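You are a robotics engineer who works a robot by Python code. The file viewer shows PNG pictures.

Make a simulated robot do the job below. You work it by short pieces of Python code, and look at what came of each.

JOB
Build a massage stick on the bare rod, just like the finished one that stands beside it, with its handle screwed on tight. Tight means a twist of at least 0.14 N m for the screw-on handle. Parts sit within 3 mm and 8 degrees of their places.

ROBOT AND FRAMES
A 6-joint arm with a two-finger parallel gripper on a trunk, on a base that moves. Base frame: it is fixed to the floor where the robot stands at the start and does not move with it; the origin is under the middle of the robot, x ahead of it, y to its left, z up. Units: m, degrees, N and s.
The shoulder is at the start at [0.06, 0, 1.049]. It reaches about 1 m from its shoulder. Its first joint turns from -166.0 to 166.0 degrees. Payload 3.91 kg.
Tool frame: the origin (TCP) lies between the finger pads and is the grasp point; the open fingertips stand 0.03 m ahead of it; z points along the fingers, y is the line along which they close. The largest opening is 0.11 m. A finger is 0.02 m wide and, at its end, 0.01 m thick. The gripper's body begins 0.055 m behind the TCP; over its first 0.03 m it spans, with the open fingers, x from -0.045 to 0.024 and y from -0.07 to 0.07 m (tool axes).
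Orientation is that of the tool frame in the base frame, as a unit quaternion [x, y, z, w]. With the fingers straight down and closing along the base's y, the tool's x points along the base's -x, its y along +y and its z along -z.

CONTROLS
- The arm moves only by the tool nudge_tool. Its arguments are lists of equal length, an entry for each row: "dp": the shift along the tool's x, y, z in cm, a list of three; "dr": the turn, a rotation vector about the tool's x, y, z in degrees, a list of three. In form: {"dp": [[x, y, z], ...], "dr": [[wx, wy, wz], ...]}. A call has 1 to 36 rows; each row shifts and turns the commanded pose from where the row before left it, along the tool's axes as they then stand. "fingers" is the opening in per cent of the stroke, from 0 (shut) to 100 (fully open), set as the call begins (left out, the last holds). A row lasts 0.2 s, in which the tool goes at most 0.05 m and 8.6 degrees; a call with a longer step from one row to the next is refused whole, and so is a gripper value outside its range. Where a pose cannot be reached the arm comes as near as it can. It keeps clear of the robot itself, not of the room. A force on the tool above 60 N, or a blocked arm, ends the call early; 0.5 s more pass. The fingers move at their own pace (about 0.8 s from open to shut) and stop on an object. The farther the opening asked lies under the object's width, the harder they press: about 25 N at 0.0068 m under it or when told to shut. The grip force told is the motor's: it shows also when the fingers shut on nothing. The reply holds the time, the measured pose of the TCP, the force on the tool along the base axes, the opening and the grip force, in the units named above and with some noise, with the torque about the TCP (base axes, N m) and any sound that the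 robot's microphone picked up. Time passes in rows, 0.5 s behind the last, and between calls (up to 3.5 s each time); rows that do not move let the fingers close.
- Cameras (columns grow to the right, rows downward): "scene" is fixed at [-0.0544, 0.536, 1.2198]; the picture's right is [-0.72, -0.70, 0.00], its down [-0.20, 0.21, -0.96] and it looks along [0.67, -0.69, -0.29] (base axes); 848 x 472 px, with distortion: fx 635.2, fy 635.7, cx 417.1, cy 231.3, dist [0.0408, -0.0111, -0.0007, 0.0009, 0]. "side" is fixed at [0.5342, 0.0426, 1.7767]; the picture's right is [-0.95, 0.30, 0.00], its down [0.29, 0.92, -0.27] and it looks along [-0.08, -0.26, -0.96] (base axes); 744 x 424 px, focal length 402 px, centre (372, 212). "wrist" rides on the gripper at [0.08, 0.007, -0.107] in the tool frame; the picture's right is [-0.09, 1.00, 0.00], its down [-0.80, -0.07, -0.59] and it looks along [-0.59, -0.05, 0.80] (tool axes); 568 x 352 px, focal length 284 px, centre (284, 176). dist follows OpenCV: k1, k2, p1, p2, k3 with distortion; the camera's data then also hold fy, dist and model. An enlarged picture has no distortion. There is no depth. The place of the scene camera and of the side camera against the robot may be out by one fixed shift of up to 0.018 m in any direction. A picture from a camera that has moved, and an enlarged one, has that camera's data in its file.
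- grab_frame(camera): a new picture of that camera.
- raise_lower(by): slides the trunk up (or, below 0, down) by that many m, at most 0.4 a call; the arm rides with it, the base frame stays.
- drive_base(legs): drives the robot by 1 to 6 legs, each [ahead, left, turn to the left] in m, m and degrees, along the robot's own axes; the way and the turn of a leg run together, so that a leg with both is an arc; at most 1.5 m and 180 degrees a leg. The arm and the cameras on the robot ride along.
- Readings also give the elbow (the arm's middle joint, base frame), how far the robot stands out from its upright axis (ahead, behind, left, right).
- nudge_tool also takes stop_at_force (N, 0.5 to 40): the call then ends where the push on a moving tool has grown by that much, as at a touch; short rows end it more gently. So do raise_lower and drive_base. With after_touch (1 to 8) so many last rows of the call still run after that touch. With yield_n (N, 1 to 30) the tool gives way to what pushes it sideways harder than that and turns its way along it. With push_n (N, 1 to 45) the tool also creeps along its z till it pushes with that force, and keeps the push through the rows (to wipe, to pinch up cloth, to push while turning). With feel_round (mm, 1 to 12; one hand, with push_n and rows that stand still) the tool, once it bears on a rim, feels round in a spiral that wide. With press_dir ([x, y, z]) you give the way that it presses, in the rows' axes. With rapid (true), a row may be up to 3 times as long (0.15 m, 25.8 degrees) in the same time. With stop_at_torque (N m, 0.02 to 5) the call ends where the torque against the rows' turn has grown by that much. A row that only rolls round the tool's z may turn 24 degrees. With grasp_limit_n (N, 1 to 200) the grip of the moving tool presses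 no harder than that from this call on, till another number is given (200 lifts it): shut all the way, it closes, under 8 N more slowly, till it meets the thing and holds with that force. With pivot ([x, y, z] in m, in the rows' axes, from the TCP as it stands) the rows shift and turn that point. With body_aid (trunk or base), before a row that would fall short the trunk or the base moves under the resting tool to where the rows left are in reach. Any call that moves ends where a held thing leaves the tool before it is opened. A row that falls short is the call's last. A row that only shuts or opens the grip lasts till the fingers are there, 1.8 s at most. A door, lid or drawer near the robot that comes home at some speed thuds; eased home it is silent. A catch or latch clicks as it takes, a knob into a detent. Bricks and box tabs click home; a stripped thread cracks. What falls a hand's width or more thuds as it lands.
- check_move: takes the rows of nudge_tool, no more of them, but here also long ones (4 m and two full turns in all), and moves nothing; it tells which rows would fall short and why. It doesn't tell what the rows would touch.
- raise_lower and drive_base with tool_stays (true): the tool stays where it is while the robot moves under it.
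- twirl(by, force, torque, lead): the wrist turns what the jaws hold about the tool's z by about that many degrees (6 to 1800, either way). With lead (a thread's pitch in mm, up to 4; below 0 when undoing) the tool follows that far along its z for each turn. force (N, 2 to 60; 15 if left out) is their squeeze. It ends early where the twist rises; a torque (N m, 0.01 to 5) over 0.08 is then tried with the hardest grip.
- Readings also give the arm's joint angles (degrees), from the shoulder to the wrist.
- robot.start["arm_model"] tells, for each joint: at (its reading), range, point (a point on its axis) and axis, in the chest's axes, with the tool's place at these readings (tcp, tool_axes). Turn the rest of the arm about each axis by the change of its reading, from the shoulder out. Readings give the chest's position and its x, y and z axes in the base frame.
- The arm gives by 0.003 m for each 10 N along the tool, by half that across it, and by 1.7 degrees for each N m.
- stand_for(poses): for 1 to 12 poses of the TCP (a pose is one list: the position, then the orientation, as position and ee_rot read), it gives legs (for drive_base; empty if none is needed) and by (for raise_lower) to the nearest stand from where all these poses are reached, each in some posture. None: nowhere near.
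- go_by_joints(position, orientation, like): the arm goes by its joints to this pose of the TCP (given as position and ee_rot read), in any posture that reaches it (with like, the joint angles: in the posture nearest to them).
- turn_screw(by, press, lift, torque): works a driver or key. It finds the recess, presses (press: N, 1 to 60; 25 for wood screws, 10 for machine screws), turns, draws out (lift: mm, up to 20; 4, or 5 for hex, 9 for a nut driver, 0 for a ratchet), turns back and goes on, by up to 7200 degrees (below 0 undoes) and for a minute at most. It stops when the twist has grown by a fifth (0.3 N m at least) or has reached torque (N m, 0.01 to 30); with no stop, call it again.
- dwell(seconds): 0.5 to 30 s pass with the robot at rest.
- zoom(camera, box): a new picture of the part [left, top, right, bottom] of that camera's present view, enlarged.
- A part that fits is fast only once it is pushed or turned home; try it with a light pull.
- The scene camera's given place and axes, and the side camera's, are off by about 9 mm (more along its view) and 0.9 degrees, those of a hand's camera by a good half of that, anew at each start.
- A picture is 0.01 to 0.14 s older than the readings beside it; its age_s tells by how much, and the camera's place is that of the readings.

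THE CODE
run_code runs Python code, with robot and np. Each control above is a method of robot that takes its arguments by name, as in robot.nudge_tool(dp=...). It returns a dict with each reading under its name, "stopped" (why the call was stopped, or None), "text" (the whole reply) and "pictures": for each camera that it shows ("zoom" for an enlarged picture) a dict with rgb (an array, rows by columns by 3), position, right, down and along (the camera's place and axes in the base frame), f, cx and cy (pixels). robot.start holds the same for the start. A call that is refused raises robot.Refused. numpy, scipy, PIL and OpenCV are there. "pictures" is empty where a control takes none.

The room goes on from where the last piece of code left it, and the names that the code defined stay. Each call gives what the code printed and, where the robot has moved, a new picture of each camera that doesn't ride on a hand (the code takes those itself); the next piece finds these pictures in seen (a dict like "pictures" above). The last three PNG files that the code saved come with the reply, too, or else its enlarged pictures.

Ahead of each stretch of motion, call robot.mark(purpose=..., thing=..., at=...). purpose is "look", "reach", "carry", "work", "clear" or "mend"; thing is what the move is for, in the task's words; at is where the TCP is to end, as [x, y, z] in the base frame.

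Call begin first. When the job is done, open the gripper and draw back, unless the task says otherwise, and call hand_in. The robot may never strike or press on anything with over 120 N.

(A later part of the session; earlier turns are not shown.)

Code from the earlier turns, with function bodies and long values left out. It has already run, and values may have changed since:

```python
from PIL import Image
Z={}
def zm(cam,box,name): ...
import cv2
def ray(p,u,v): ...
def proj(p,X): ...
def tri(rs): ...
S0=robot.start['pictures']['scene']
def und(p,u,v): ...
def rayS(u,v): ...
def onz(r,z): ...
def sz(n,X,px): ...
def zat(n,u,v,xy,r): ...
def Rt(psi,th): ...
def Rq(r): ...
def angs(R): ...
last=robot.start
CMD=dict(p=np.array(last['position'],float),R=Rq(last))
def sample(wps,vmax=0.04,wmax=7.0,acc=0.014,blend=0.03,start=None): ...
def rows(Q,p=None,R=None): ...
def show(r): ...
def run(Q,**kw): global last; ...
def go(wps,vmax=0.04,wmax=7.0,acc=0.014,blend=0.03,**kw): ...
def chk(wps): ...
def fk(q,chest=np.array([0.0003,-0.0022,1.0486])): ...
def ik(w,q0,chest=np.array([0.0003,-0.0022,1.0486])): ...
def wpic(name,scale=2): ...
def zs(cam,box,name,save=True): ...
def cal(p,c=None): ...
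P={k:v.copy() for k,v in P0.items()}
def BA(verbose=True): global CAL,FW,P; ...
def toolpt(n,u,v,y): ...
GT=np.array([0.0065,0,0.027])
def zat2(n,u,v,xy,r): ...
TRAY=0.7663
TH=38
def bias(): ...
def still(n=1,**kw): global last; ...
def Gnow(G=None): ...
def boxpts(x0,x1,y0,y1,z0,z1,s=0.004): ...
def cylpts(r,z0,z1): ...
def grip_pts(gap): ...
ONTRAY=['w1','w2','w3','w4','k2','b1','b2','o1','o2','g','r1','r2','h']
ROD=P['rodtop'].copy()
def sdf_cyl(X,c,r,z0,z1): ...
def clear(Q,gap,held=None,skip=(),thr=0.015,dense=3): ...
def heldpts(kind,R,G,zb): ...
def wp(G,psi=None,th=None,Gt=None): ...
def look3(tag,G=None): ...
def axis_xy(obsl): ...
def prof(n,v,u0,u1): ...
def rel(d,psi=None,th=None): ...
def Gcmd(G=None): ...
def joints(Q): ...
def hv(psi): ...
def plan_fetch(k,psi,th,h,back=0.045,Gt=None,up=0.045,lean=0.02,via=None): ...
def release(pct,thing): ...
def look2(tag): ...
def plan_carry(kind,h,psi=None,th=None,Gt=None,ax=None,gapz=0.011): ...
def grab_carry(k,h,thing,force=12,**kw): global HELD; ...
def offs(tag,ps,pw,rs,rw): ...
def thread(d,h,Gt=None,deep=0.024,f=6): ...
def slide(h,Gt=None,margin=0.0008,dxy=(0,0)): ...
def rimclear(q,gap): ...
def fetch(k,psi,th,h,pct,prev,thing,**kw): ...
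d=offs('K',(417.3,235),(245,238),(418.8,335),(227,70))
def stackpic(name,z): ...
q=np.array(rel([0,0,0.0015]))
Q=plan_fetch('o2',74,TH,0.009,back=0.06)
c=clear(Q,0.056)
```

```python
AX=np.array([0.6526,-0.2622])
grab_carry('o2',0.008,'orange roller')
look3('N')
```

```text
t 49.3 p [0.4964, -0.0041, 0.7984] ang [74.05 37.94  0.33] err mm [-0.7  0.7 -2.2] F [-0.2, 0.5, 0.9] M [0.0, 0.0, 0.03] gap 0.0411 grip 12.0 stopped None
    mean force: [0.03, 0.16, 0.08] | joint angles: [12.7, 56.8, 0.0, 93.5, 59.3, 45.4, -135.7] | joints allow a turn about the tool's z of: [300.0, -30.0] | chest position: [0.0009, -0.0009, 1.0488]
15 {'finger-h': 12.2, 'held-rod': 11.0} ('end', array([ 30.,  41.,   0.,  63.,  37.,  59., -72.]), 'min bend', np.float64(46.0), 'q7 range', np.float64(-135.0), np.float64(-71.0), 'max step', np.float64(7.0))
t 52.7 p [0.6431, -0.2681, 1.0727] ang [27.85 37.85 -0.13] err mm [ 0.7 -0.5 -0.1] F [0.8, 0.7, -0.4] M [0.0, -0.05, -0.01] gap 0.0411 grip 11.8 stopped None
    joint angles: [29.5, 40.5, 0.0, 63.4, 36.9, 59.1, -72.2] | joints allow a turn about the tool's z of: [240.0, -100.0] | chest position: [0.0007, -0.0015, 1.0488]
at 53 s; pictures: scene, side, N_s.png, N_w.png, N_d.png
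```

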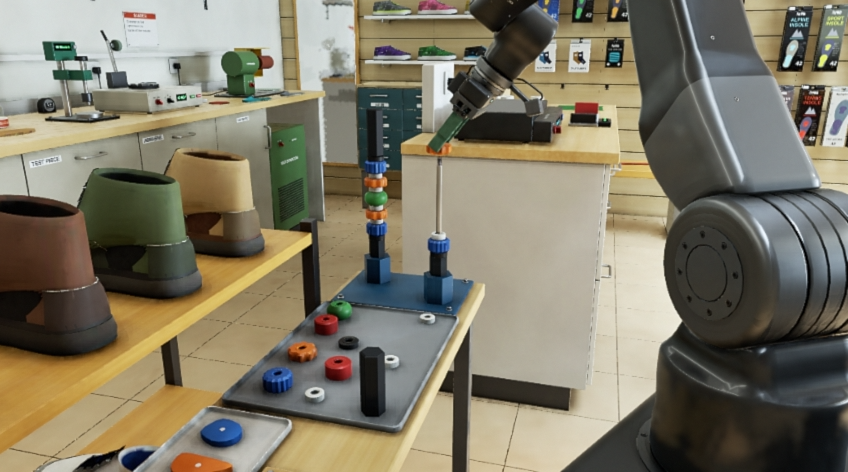

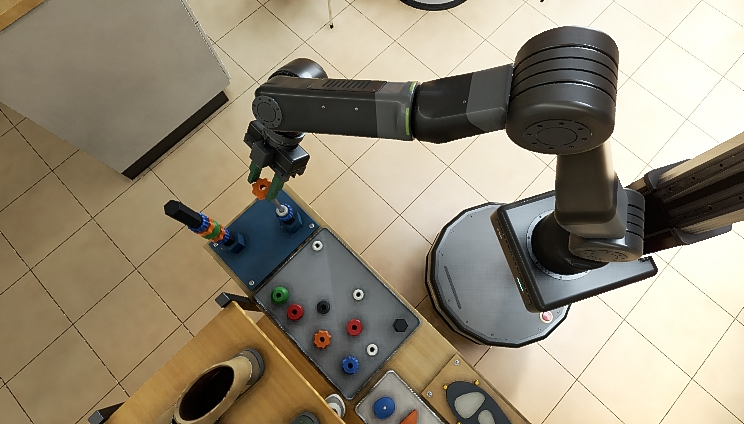

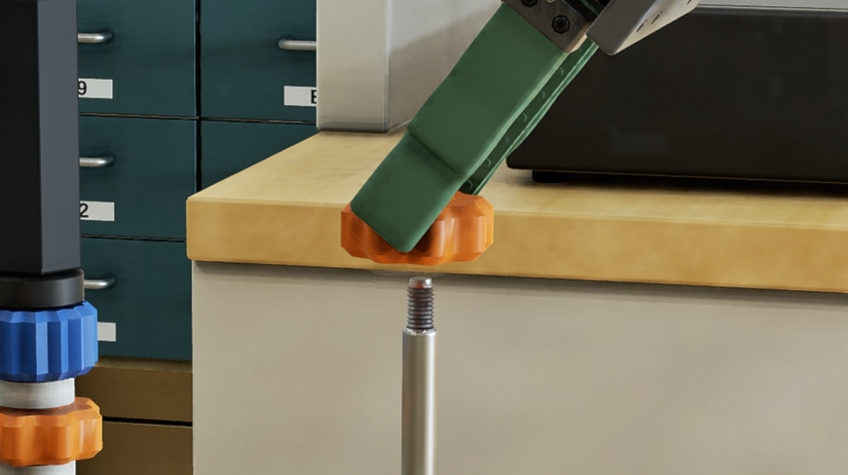

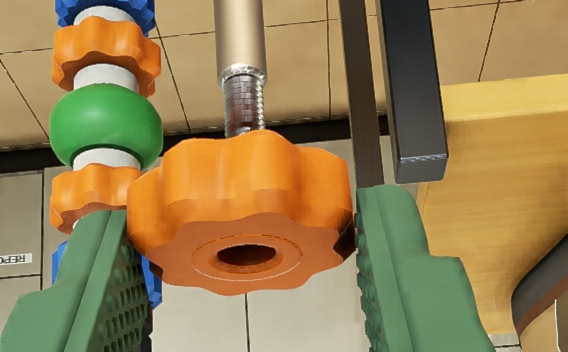

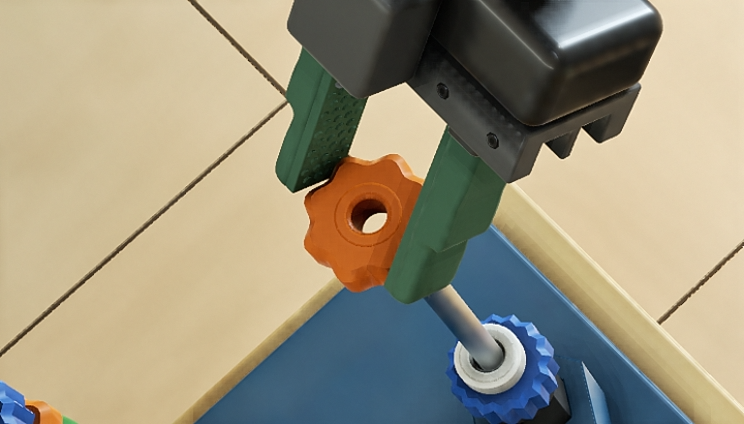

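```python
d=offs('N',(417.5,235),(247,259),(418.8,345),(241.2,60))
assert np.linalg.norm(d)<0.003
if thread(d,0.008) and np.linalg.norm(last['ft_force'])<5: slide(0.008,margin=0.0012)
print(Gcmd());look2('O')
```

```text
part [ 0.6544 -0.2617] rod [ 0.6529 -0.2612] Gcmd [ 0.6526 -0.2622  1.0475] diff mm [-1.47  0.5 ]
t 54.7 p [0.6404, -0.2674, 1.0365] ang [27.99 37.86 -0.06] err mm [-0.6 -0.3 -1.3] F [0.1, 0.5, 0.4] M [-0.03, 0.03, 0.0] gap 0.0411 grip 11.8 stopped None
    joint angles: [29.7, 42.6, 0.0, 65.9, 38.7, 55.7, -75.6] | joints allow a turn about the tool's z of: [240.0, -90.0] | chest position: [0.0008, -0.0015, 1.0488]
t 56.8 p [0.6399, -0.2664, 0.9299] ang [27.92 37.81 -0.27] err mm [-1.1  0.7 -0.1] F [0.3, -0.2, 1.2] M [0.0, -0.05, 0.02] gap 0.0411 grip 11.7 stopped None
    joint angles: [30.2, 51.3, 0.0, 69.0, 45.2, 47.0, -86.3] | joints allow a turn about the tool's z of: [260.0, -80.0] | chest position: [0.0008, -0.0016, 1.0489]
[ 0.6511 -0.2617  0.9047]
at 57 s; pictures: scene, side, O_s.png, O_w.png
```

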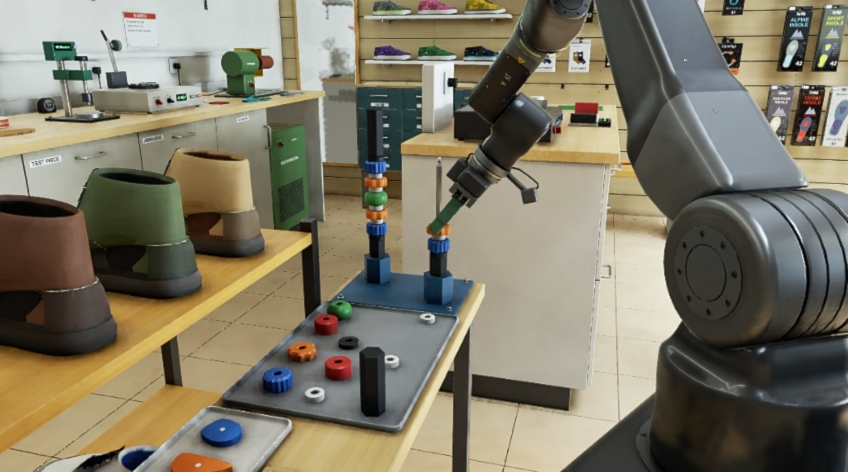

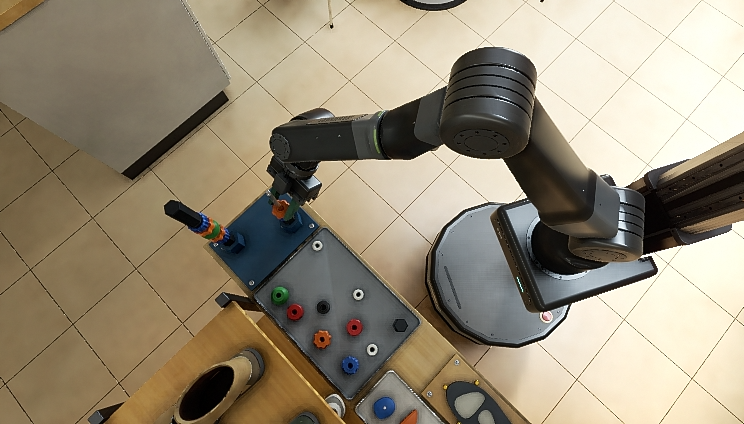

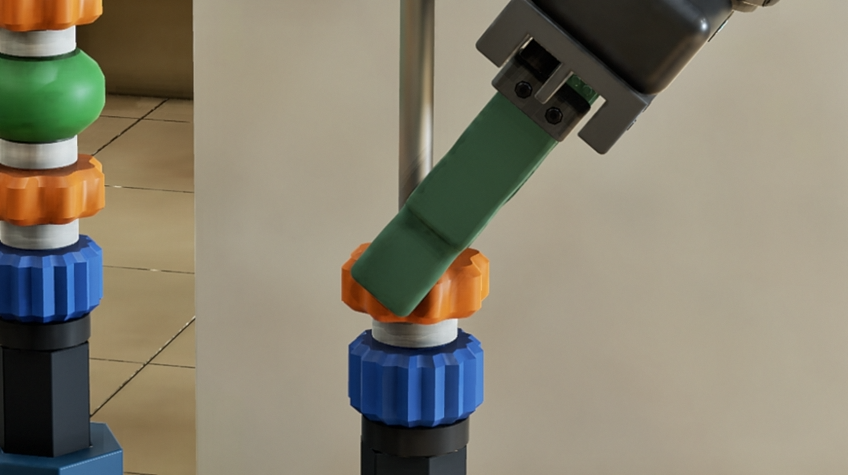

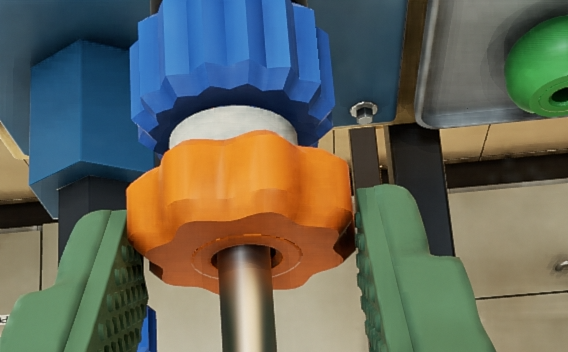

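```python
STACK=[0.911]
fetch('w3',42,TH,0.0057,50,'orange roller','white spacer',back=0.062)
look2('P')
```

```text
13 {'finger-stack': 6.4, 'body-rod': 14.4} [130.2, 30.1, 110.1, 156.3] ('end', array([  17.,   56.,    0.,   95.,   79.,   33., -130.]), 'min bend', np.float64(33.0), 'q7 range', np.float64(-130.0), np.float64(-87.0), 'max step', np.float64(5.0))
t 57.9 p [0.6396, -0.2661, 0.9295] ang [27.85 37.85 -0.13] err mm [-1.4  1.  -0.5] F [-0.8, 0.2, 0.1] M [0.01, 0.01, 0.0] gap 0.0547 grip 0.0 stopped None
    mean force: [0.18, -0.33, 0.57] | joint angles: [30.2, 51.3, 0.0, 69.0, 45.3, 47.1, -86.3] | joints allow a turn about the tool's z of: [260.0, -80.0] | chest position: [0.0009, -0.0016, 1.0488]
t 60.9 p [0.5339, -0.0474, 0.7967] ang [42.06 37.81 -0.17] err mm [-0.7 -0.2 -0.6] F [-0.5, 0.1, 0.0] M [-0.01, 0.0, -0.04] gap 0.0547 grip 0.1 stopped None
    joint angles: [17.4, 56.1, 0.0, 95.4, 79.1, 32.5, -130.4] | joints allow a turn about the tool's z of: [300.0, -40.0] | chest position: [0.0008, -0.0009, 1.0488]
[ 0.5424 -0.0398  0.7714] [ 0.5431 -0.0395  0.775 ]
at 61 s; pictures: scene, side, P_s.png, P_w.png
```

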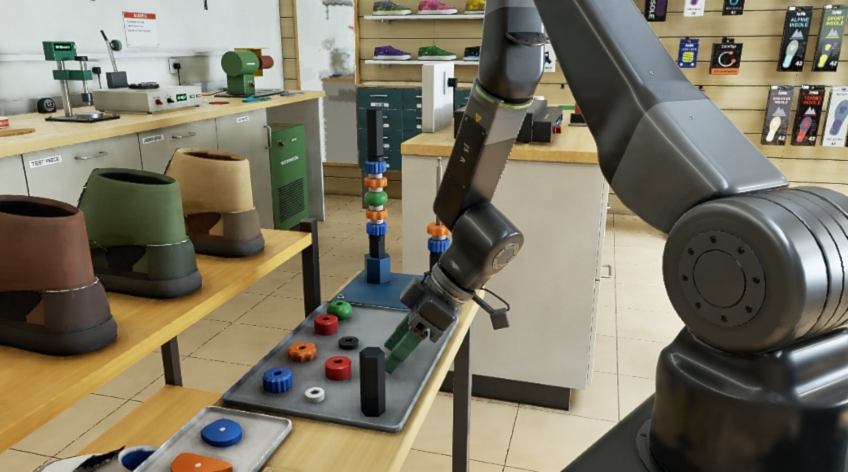

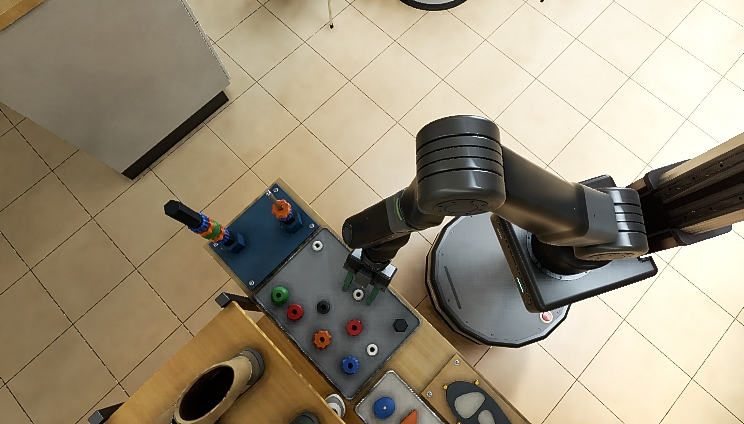

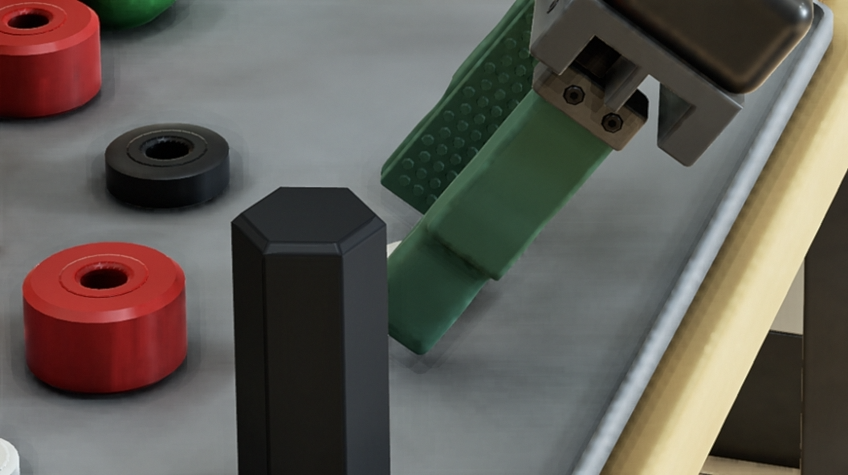

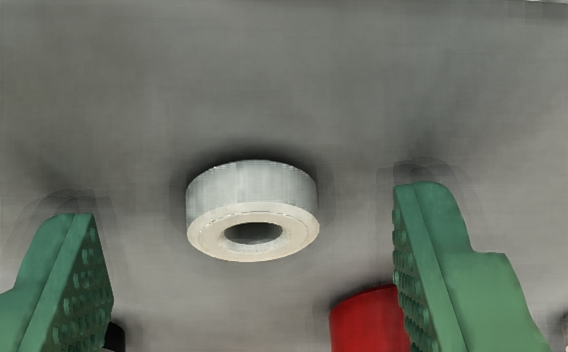

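```python
AX=np.array([0.6521,-0.2619])
grab_carry('w3',0.005,'white spacer')
look3('Q')
```

```text
t 63.3 p [0.5335, -0.049, 0.7969] ang [42.14 37.79  0.07] err mm [-1.1 -1.8 -0.4] F [-0.3, 0.8, 2.2] M [0.02, -0.02, 0.03] gap 0.0241 grip 12.1 stopped None
    mean force: [-0.13, -0.06, 0.53] | joint angles: [17.4, 56.1, 0.0, 95.3, 78.8, 32.6, -130.1] | joints allow a turn about the tool's z of: [300.0, -40.0] | chest position: [0.0006, -0.001, 1.0489]
14 {'finger-rod': 14.0, 'held-rod': 11.0} ('end', array([ 30.,  41.,   0.,  64.,  37.,  59., -73.]), 'min bend', np.float64(33.0), 'q7 range', np.float64(-129.0), np.float64(-72.0), 'max step', np.float64(9.0))
t 66.5 p [0.6422, -0.2683, 1.0688] ang [28.25 38.12 -0.09] err mm [ 0.3 -1.  -1. ] F [-1.1, -0.1, -0.1] M [0.03, -0.01, 0.0] gap 0.0241 grip 12.2 stopped None
    joint angles: [29.7, 40.7, 0.0, 63.7, 37.6, 58.9, -73.1] | joints allow a turn about the tool's z of: [240.0, -100.0] | chest position: [0.0007, -0.0015, 1.0488]
at 67 s; pictures: scene, side, Q_s.png, Q_w.png, Q_d.png
```

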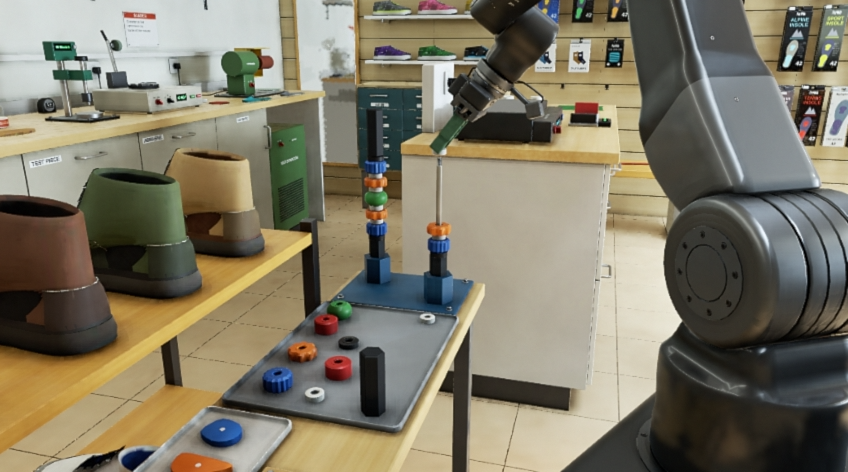

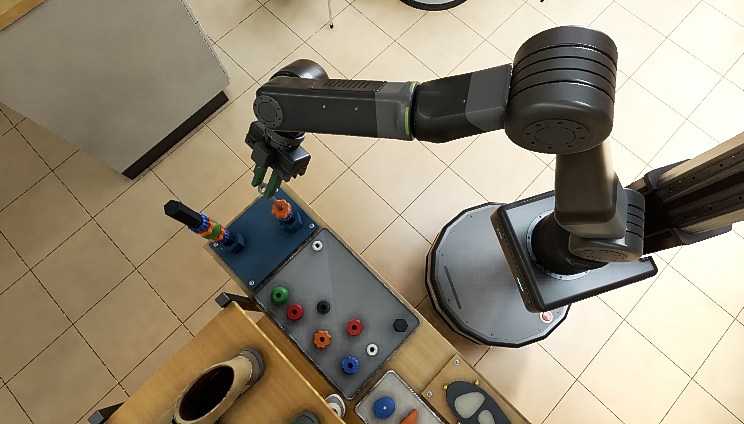

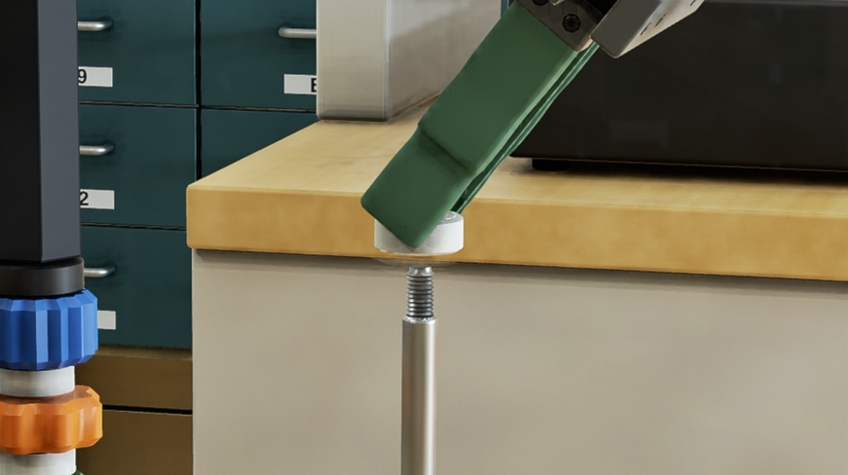

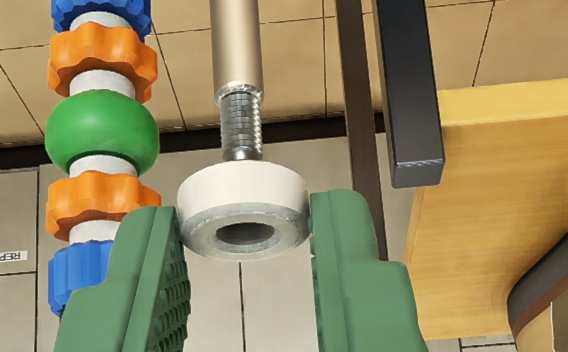

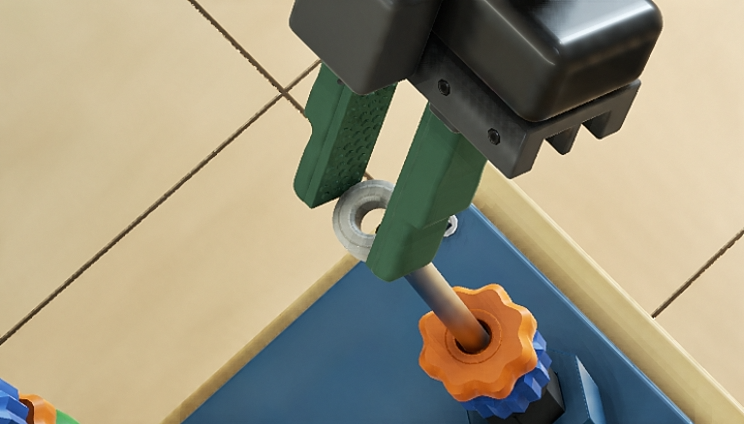

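```python
d=offs('Q',(419,240),(245,231),(418.8,335),(238,75))
assert np.linalg.norm(d)<0.003
if thread(d,0.005) and np.linalg.norm(last['ft_force'])<5: slide(0.005,margin=0.0015)
print(Gcmd());look2('R')
STACK=[0.920]
for th in(38,32,20,12):
  for psi in(-10,0,10,40,50,60):
    q=wp(np.r_[P['g'][:2],TRAY+0.009],psi,th);j,c_=ik(np.array(q),np.array([10,62,0,70,30,35,-50.]))
    print(th,psi,clear([q],0.052,thr=0.03),rimclear(q,0.052),j.round(0))
```

```text
part [ 0.6538 -0.2618] rod [ 0.6533 -0.2616] Gcmd [ 0.6521 -0.2619  1.0445] diff mm [-0.54  0.19]
t 68.6 p [0.6404, -0.2686, 1.0336] ang [28.12 38.24 -0.19] err mm [-1.  -1.5 -1.2] F [0.7, -0.2, 0.1] M [0.01, 0.04, -0.01] gap 0.0241 grip 12.2 stopped None
    joint angles: [29.9, 42.9, 0.0, 65.8, 39.3, 55.6, -76.5] | joints allow a turn about the tool's z of: [240.0, -90.0] | chest position: [0.0007, -0.0015, 1.0488]
t 70.5 p [0.6393, -0.2685, 0.9426] ang [28.11 38.35 -0.22] err mm [-2.1 -1.4 -0.2] F [0.2, -0.8, 4.2] M [0.03, -0.07, -0.01] gap 0.0237 grip 12.0 stopped None
    joint angles: [30.4, 50.2, 0.0, 68.7, 44.9, 48.3, -85.6] | joints allow a turn about the tool's z of: [250.0, -80.0] | chest position: [0.0005, -0.0014, 1.049]
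[ 0.6516 -0.2617  0.9175]
38 -10 {'finger-g': 5.0, 'finger-r1': 1.1} [10.7, 138.0, 222.8, 14.2] [  3.  63.   0.  79.  21.  -2. -15.]
38 0 {'finger-g': 5.0, 'finger-r1': -1.5} [9.3, 138.8, 226.8, 17.5] [  4.  63.   0.  76.  36.   5. -39.]
38 10 {'finger-g': 5.0, 'finger-r1': -3.1} [8.4, 141.5, 232.5, 21.8] [  8.  63.   0.  72.  54.  14. -68.]
38 40 {'finger-g': 5.0, 'finger-r1': -2.5, 'body-rod': 25.7, 'body-stack': 23.2} [8.2, 144.2, 241.6, 26.1] [ 14.  66.   0.  63.  53.  39. -93.]
38 50 {'finger-g': 5.0, 'finger-r1': -3.4, 'body-rod': -1.3, 'body-stack': 6.8, 'cam-stack': 20.0, 'cam-stand': 15.4} [8.9, 140.3, 242.6, 21.1] [ 15.  68.   0.  59.  50.  47. -98.]
38 60 {'finger-g': 5.0, 'finger-r1': -2.1, 'body-rod': -2.7, 'body-stack': -1.8, 'cam-rod': 4.8, 'cam-stack': -11.2, 'cam-stand': -2.1} [10.5, 138.3, 243.3, 16.9] [  15.   70.    0.   54.   47.   55. -103.]
32 -10 {'finger-g': 5.0, 'finger-r1': 2.8} [9.4, 145.1, 228.3, 12.9] [  4.  64.   0.  84. -51.   3.  57.]
32 0 {'finger-g': 5.0, 'finger-r1': -0.4} [8.4, 146.5, 231.3, 16.2] [  3.  63.   0.  76.  10.   9. -12.]
32 10 {'finger-g': 5.0, 'finger-r1': -2.3} [7.9, 149.6, 234.9, 20.6] [  6.  63.   0.  72.  31.  16. -43.]
32 40 {'finger-g': 5.0, 'finger-r1': -2.5, 'body-rod': 29.4} [8.3, 152.4, 240.9, 24.9] [ 12.  66.   0.  63.  42.  38. -82.]
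32 50 {'finger-g': 5.0, 'finger-r1': -4.4, 'body-rod': 8.8, 'body-stack': 24.4, 'cam-stack': 20.1, 'cam-stand': 22.6} [9.2, 148.3, 242.3, 19.8] [ 13.  67.   0.  59.  41.  46. -90.]
32 60 {'finger-g': 5.0, 'finger-r1': -2.7, 'body-rod': -2.5, 'body-stack': 17.5, 'cam-rod': 9.0, 'cam-stack': -7.0, 'cam-stand': 11.8} [11.0, 145.8, 242.8, 15.6] [ 13.  69.   0.  54.  39.  54. -96.]
20 -10 {'finger-g': 5.0, 'finger-r1': 6.2, 'body-shelf': 26.9} [7.0, 156.1, 238.4, 10.8] [ 1. 65.  0. 70. -7. 26. 14.]
20 0 {'finger-g': 5.0, 'finger-r1': 1.5} [6.0, 159.9, 237.8, 14.3] [ 3. 65.  0. 68.  2. 27. -4.]
20 10 {'finger-g': 5.0, 'finger-r1': -1.4} [6.1, 164.6, 237.9, 18.7] [  4.  65.   0.  67.  10.  30. -21.]
20 40 {'finger-g': 5.0, 'finger-r1': -2.5} [8.5, 168.2, 239.5, 23.2] [  7.  66.   0.  60.  22.  42. -62.]
20 50 {'finger-g': 5.0, 'finger-r1': -4.7, 'cam-stack': 27.5} [9.6, 162.8, 240.1, 18.0] [  8.  67.   0.  57.  23.  47. -73.]
20 60 {'finger-g': 5.0, 'finger-r1': -3.6, 'finger-post': 29.0, 'body-post': 25.6, 'cam-rod': 28.9, 'cam-stack': 12.9} [11.7, 158.4, 241.9, 13.6] [  9.  68.   0.  54.  24.  52. -82.]
12 -10 {'finger-g': 5.0, 'finger-r1': 8.4, 'body-shelf': 17.8} [6.1, 160.4, 242.4, 10.1] [ 2. 67.  0. 62. -3. 39. 10.]
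12 0 {'finger-g': 5.0, 'finger-r1': 3.1, 'body-shelf': 24.5} [5.1, 165.3, 240.2, 13.6] [ 2. 66.  0. 62.  1. 40. -3.]
12 10 {'finger-g': 5.0, 'finger-r1': -0.6, 'body-shelf': 25.1} [5.2, 171.1, 239.0, 18.2] [  3.  67.   0.  61.   4.  41. -16.]
12 40 {'finger-g': 5.0, 'finger-r1': -2.5, 'body-shelf': 26.1} [8.5, 175.1, 238.6, 22.6] [  5.  68.   0.  57.  12.  48. -52.]
12 50 {'finger-g': 5.0, 'finger-r1': -4.8, 'body-shelf': 24.8, 'body-post': 23.0} [9.7, 168.9, 238.5, 17.4] [  5.  68.   0.  55.  13.  51. -63.]
12 60 {'finger-g': 5.0, 'finger-r1': -3.9, 'finger-post': 27.0, 'body-shelf': 22.1, 'body-post': 16.3} [12.0, 163.4, 239.8, 13.0] [  6.  69.   0.  53.  14.  54. -73.]
at 71 s; pictures: scene, side, R_s.png, R_w.png
```

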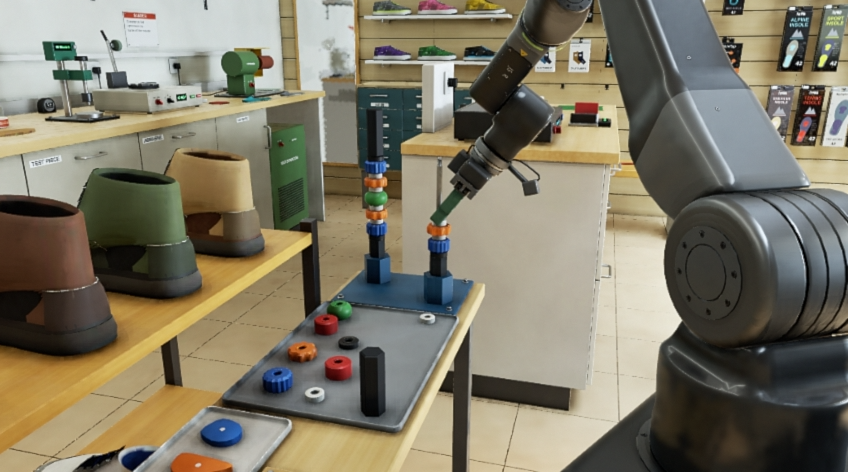

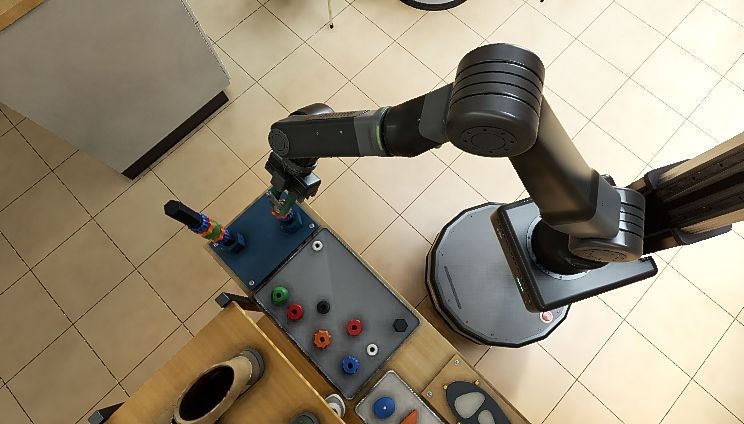

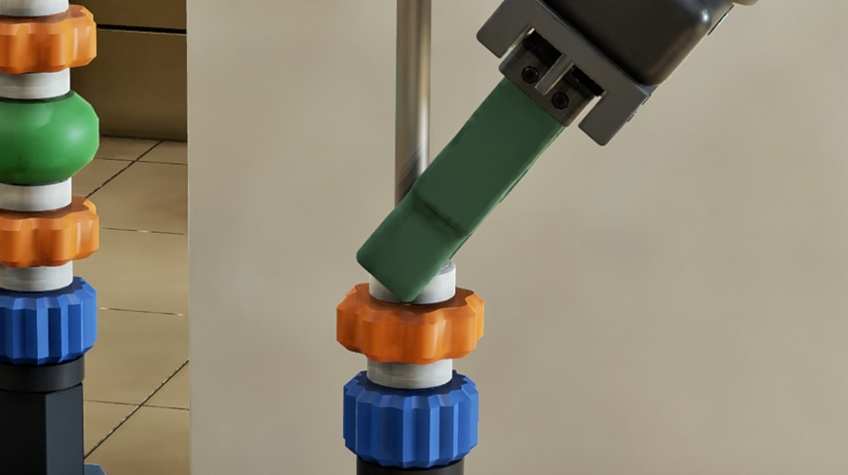

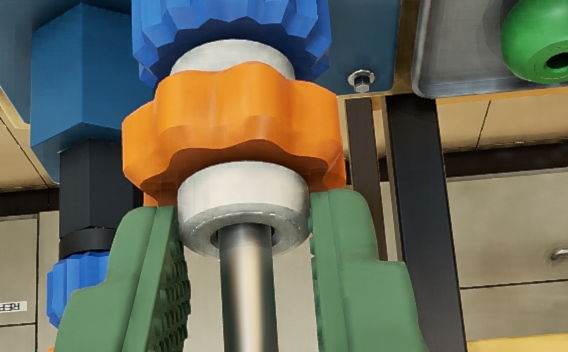

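```python
STACK=[0.9215];GG=np.array([0.002,0,0.027])
robot.mark(purpose='clear',thing='white spacer',at=(CMD['p']+[0,0,0.001]).tolist())
C0=dict(CMD);CMD['p']=CMD['p']+[0,0,0.001]
via=[wp([0.60,-0.20,0.92],18,30,GG)]
Q=plan_fetch('g',-14,15,0.0105,back=0.06,Gt=GG,up=0.055,lean=0.016,via=via);c=clear(Q,0.054,thr=0.025);print(len(Q),c,rimclear(Q[-1],0.054),joints(Q))
CMD.update(C0)
assert min(c.values())>4
q=np.array(rel([0,0,0.001]));run(np.array([q,q]),fingers=49)
assert last['finger_gap']>0.05
robot.mark(purpose='reach',thing='green ball',at=Q[-1,:3].tolist())
run(Q);print(Gnow(GG),P['g'])
look2('S')
```

```text
14 {'finger-g': 6.0, 'finger-r1': 5.3, 'finger-rod': 21.9, 'finger-stack': 6.0, 'body-rod': 13.9, 'body-shelf': 21.7} [9.2, 153.7, 238.6, 11.6] ('end', array([ 1., 65.,  0., 66., -6., 34., 17.]), 'min bend', np.float64(28.0), 'q7 range', np.float64(-89.0), np.float64(17.0), 'max step', np.float64(18.0))
t 71.5 p [0.6404, -0.2699, 0.9432] ang [28.19 38.05  0.08] err mm [-1.  -2.8 -0.6] F [-0.8, -0.1, 0.2] M [-0.01, -0.04, -0.01] gap 0.0537 grip 0.0 stopped None
    joint angles: [30.3, 50.3, 0.0, 68.5, 44.4, 48.6, -85.1] | joints allow a turn about the tool's z of: [250.0, -80.0] | chest position: [0.0009, -0.0016, 1.0488]
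t 74.7 p [0.7187, -0.0918, 0.8024] ang [-13.7   15.07  -0.16] err mm [-1.3 -0.5 -1. ] F [-0.3, 0.1, 0.4] M [-0.01, -0.02, 0.0] gap 0.0537 grip 0.1 stopped None
    joint angles: [1.3, 65.1, 0.0, 67.3, -6.3, 32.9, 17.3] | joints allow a turn about the tool's z of: [150.0, -190.0] | chest position: [0.0016, 0.0007, 1.0486]
[ 0.7236 -0.0931  0.7758] [ 0.7249 -0.0925  0.7911]
at 75 s; pictures: scene, side, S_s.png, S_w.png
```

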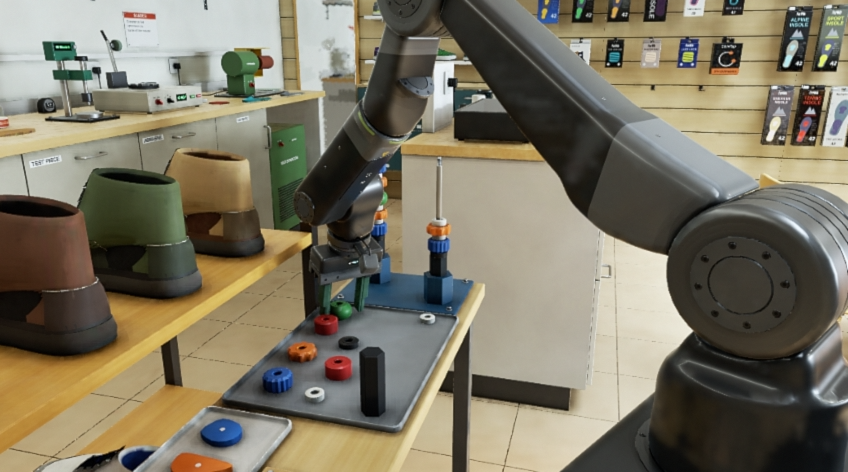

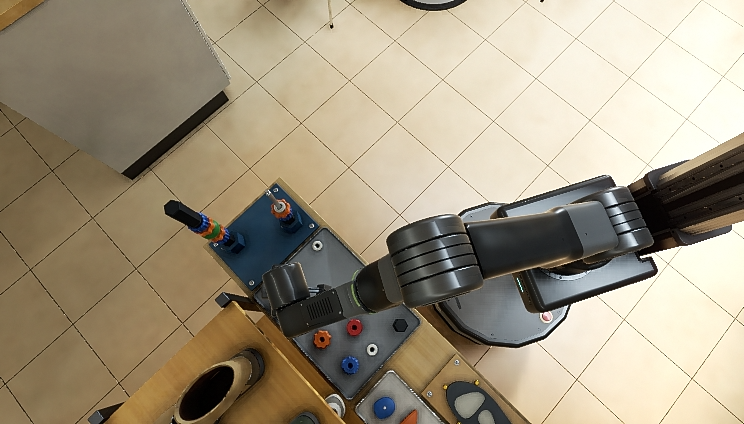

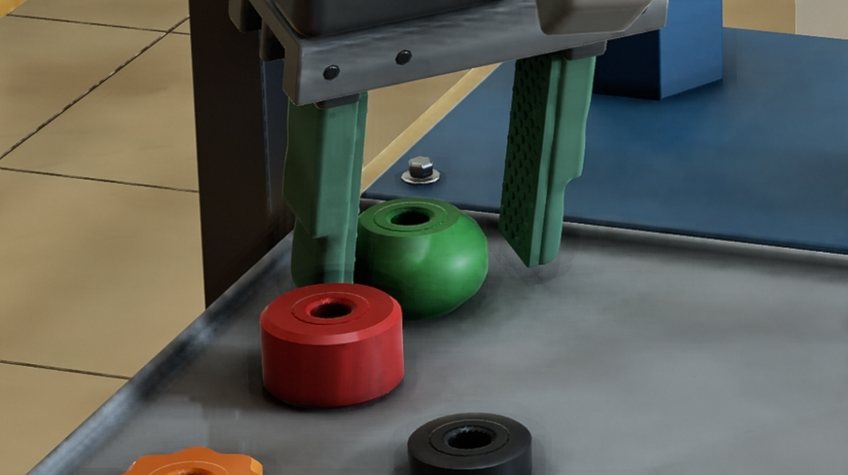

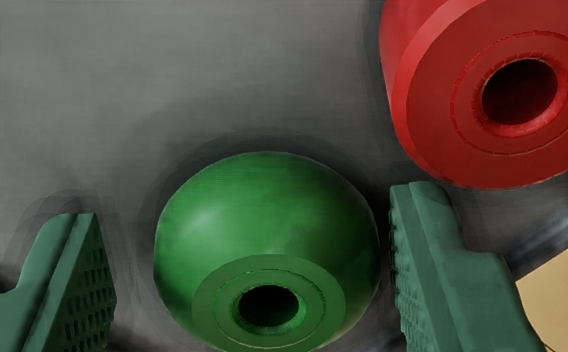

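```python
def wpos(n,u,v,z): return onz(ray(cal(Z[n]),u,v),z)
X=wpos('S_w',268.5,309,P['g'][2]);print(X,Gnow(GG),'in hand axes mm',(Rt(-14,0).T@(X-Gnow(GG))*1000).round(1))
X=wpos('S_w',522,98,P['r1'][2]);print('red',X,P['r1'])
print('fingers in scene',[proj(cal(Z['S_s']),np.array(last['position'])+Rq(last)@[0.009,s*0.0269,0.029]).round(0) for s in(1,-1)], 'ball',proj(cal(Z['S_s']),P['g']))
```

```text
[ 0.7256 -0.0904  0.7911] [ 0.7236 -0.0931  0.7758] in hand axes mm [ -1.3   3.1 -15.2]
red [ 0.7006 -0.0427  0.7869] [ 0.6991 -0.0443  0.7869]
fingers in scene [array([338., 309.]), array([513., 267.])] ball [410.3046 216.3428]
at 75 s; pictures: none, as the robot has not moved
```

```python
q=np.array(rel([0.0018,0.0024,0]));r=run(np.array([q,q]),fingers=0,grasp_limit_n=12)
zs('wrist',[190,50,380,168],'S_w2',save=False)
assert 0.036<r['finger_gap']<0.046
def carry(k,h,thing,**kw):
    if k in ONTRAY: ONTRAY.remove(k)
    Q=plan_carry(k[0],h,**kw);c=clear(Q,last['finger_gap'],heldpts(k[0],CMD['R'],kw.get('Gt',GT),h),thr=0.025);print(len(Q),c,joints(Q))
    assert min(list(c.values())+[9])>2
    robot.mark(purpose='carry',thing=thing,at=(Q[-1,:3]-[0,0,ROD[2]+0.011-STACK[-1]]).tolist())
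    run(Q)
carry('g',0.0095,'green ball',psi=24,th=15,Gt=GG,gapz=0.014)
look3('T',Gnow(GG))
```

```text
t 76.1 p [0.72, -0.0917, 0.8027] ang [-13.81  14.96  -0.16] err mm [-1.8 -2.8 -0.7] F [-0.7, 0.0, -0.5] M [0.01, -0.01, 0.02] gap 0.0421 grip 12.4 stopped None
    joint angles: [1.1, 65.2, 0.0, 66.9, -6.3, 33.4, 17.4] | joints allow a turn about the tool's z of: [150.0, -190.0] | chest position: [0.0016, 0.0007, 1.0486]
13 {'finger-r1': 9.4, 'body-shelf': 18.7, 'held-r1': 12.5, 'held-rod': 14.0} ('end', array([ 22.,  44.,   0.,  55.,  11.,  71., -49.]), 'min bend', np.float64(35.0), 'q7 range', np.float64(-49.0), np.float64(17.0), 'max step', np.float64(10.0))
t 79.3 p [0.6467, -0.2629, 1.0783] ang [23.84 14.88 -0.2 ] err mm [-0.8  1.1 -0.3] F [0.8, -0.6, -0.9] M [0.0, -0.02, -0.01] gap 0.042 grip 12.1 stopped None
    joint angles: [21.8, 43.2, 0.0, 56.1, 11.1, 70.4, -48.4] | joints allow a turn about the tool's z of: [220.0, -120.0] | chest position: [0.0024, -0.0007, 1.0488]
at 79 s; pictures: scene, side, T_s.png, T_w.png, T_d.png
```

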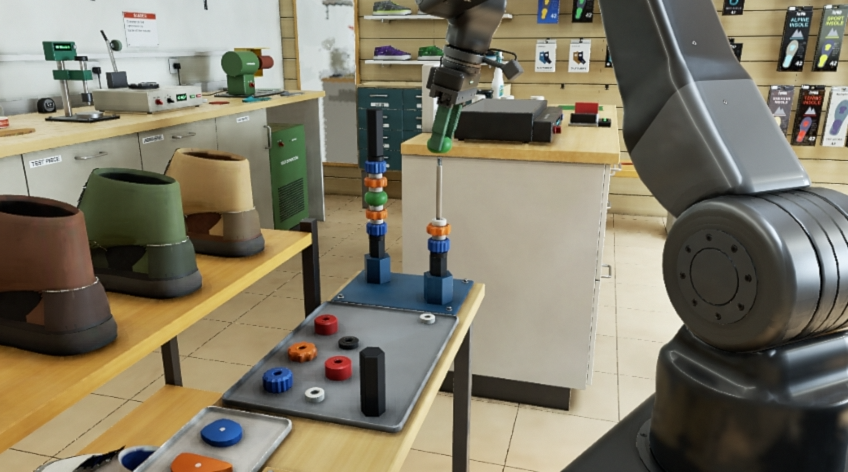

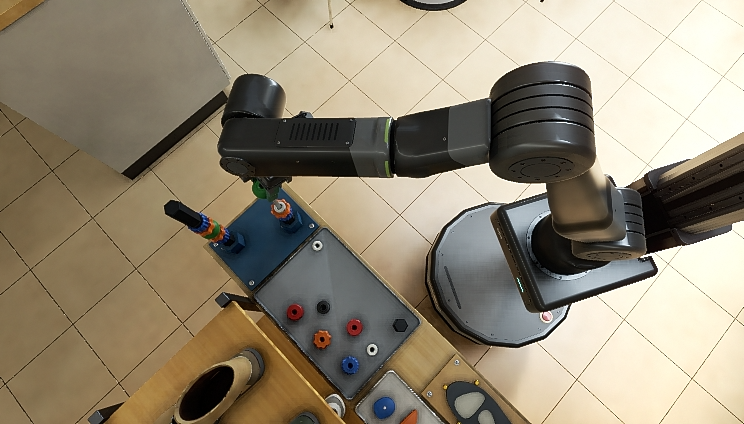

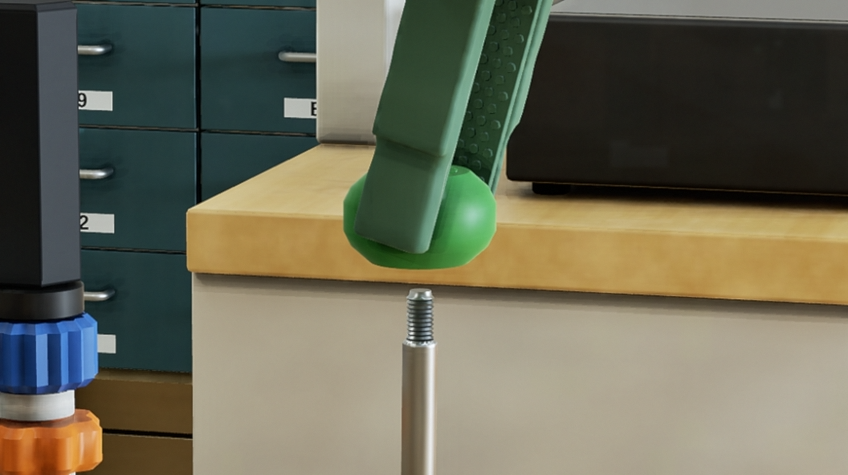

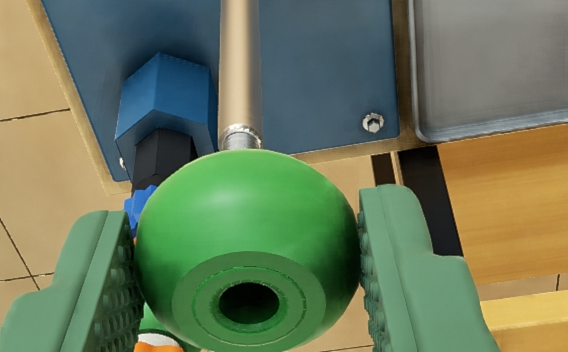

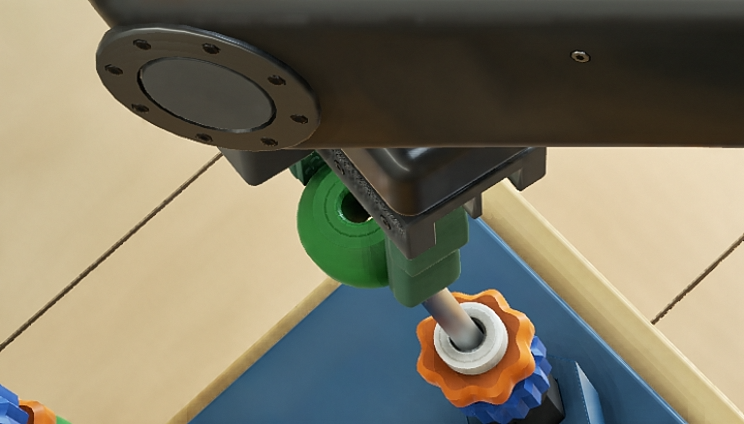

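```python
d=offs('T',(420,220),(249.5,307),(418.8,360),(240.3,120))
assert np.linalg.norm(d)<0.003
if thread(d,0.0095,Gt=GG) and np.linalg.norm(last['ft_force'])<5:
    go([rel([0,0,0.9535-Gcmd(GG)[2]])],vmax=0.014,acc=0.005)
print(Gcmd(GG))
u,v=proj(cal(dict(S0,cam='scene')),Gnow(GG));zs('scene',[u-80,v-65,u+80,v+30],'U_s')
```

```text
part [ 0.6524 -0.2605] rod [ 0.6533 -0.2617] Gcmd [ 0.6481 -0.2637  1.0508] diff mm [ 0.9  -1.23]
t 81.5 p [0.6464, -0.2662, 1.0393] ang [23.86 14.79 -0.07] err mm [-2.  -1.  -1.3] F [0.5, 0.0, 0.3] M [0.0, -0.02, 0.04] gap 0.042 grip 11.5 stopped None
    joint angles: [22.0, 45.4, 0.0, 58.7, 11.6, 65.8, -49.6] | joints allow a turn about the tool's z of: [220.0, -120.0] | chest position: [0.0025, -0.0007, 1.0488]
t 83.2 p [0.6459, -0.2656, 0.9794] ang [23.86 14.79 -0.07] err mm [-2.5 -0.4 -0.7] F [0.4, 1.3, -0.5] M [0.0, 0.0, 0.02] gap 0.042 grip 11.6 stopped None
    joint angles: [22.1, 49.1, 0.0, 62.1, 12.4, 58.8, -51.3] | joints allow a turn about the tool's z of: [220.0, -120.0] | chest position: [0.0025, -0.0007, 1.0488]
[ 0.653  -0.2631  0.9535]
at 83 s; pictures: scene, side, U_s.png
```

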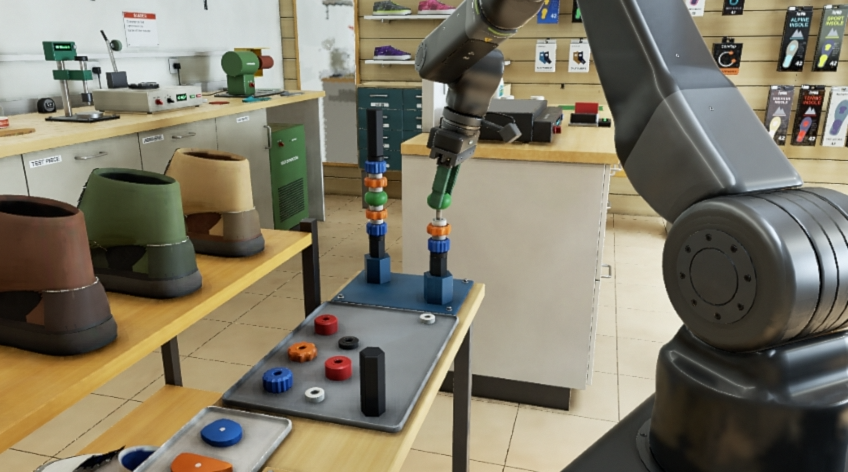

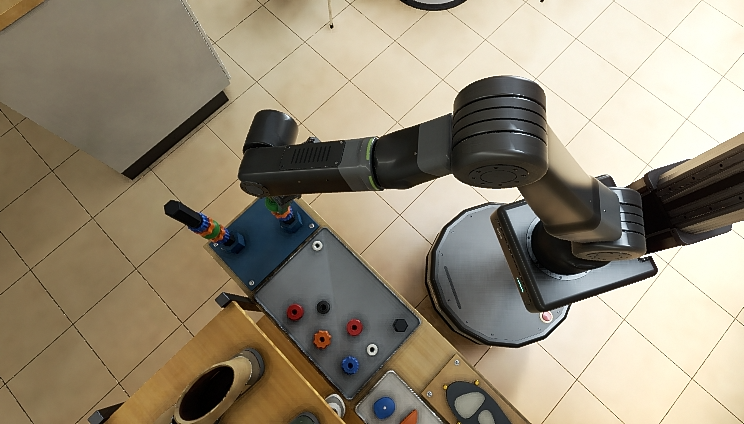

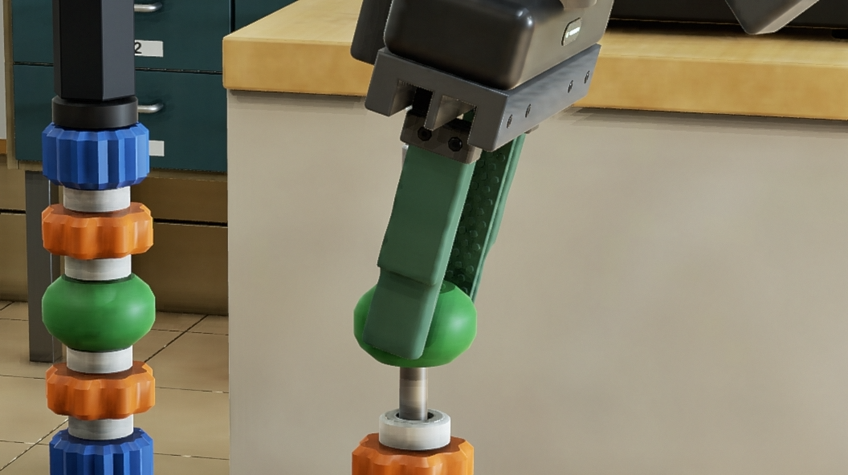

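```python
q=np.array(last['joint angles']);p_,R_,J=fk(q);print(p_,last['position'],J.round(3))
def wrist_frame(q):
    p_,R_,J=fk(q);f=J[5]-J[4];f/=np.linalg.norm(f);a=np.cross(f,R_[:,2]);a/=np.linalg.norm(a);return J[5],f,a,J
c,f,a,J=wrist_frame(q);print(c,f,a)
p=zs('side',[225,90,385,215],'U_d',save=False);im=p['rgb'].copy();pc=cal(p)
for s in np.arange(-0.1,0.121,0.02):
    u,v=proj(pc,c+a*s).astype(int).tolist();cv2.circle(im,(u,v),3,(255,0,0),-1);cv2.putText(im,'%.2f'%s,(u+5,v),0,0.4,(255,255,0),1)
e=np.cross(a,[0,0,1]);e/=np.linalg.norm(e)
for s in(-0.04,0.04):
    u,v=proj(pc,c+e*s).astype(int).tolist();cv2.circle(im,(u,v),3,(0,255,0),-1)
Image.fromarray(im).save('U_d.png')
zs('scene',[0,130,330,370],'boots');zs('side',[140,295,400,424],'boots_d')
```

```text
[ 0.6454 -0.2663  0.9804] [0.6459, -0.2656, 0.9794] [[ 0.06  -0.001  0.869]
 [ 0.06  -0.001  1.049]
 [ 0.151 -0.037  1.133]
 [ 0.331 -0.11   1.368]
 [ 0.414 -0.144  1.28 ]
 [ 0.597 -0.287  1.179]
 [ 0.614 -0.28   1.111]]
[ 0.5969 -0.287   1.1785] [ 0.7219 -0.5645 -0.4003] [0.6768 0.6965 0.2383]
at 83 s; pictures: U_d.png, boots.png, boots_d.png
```

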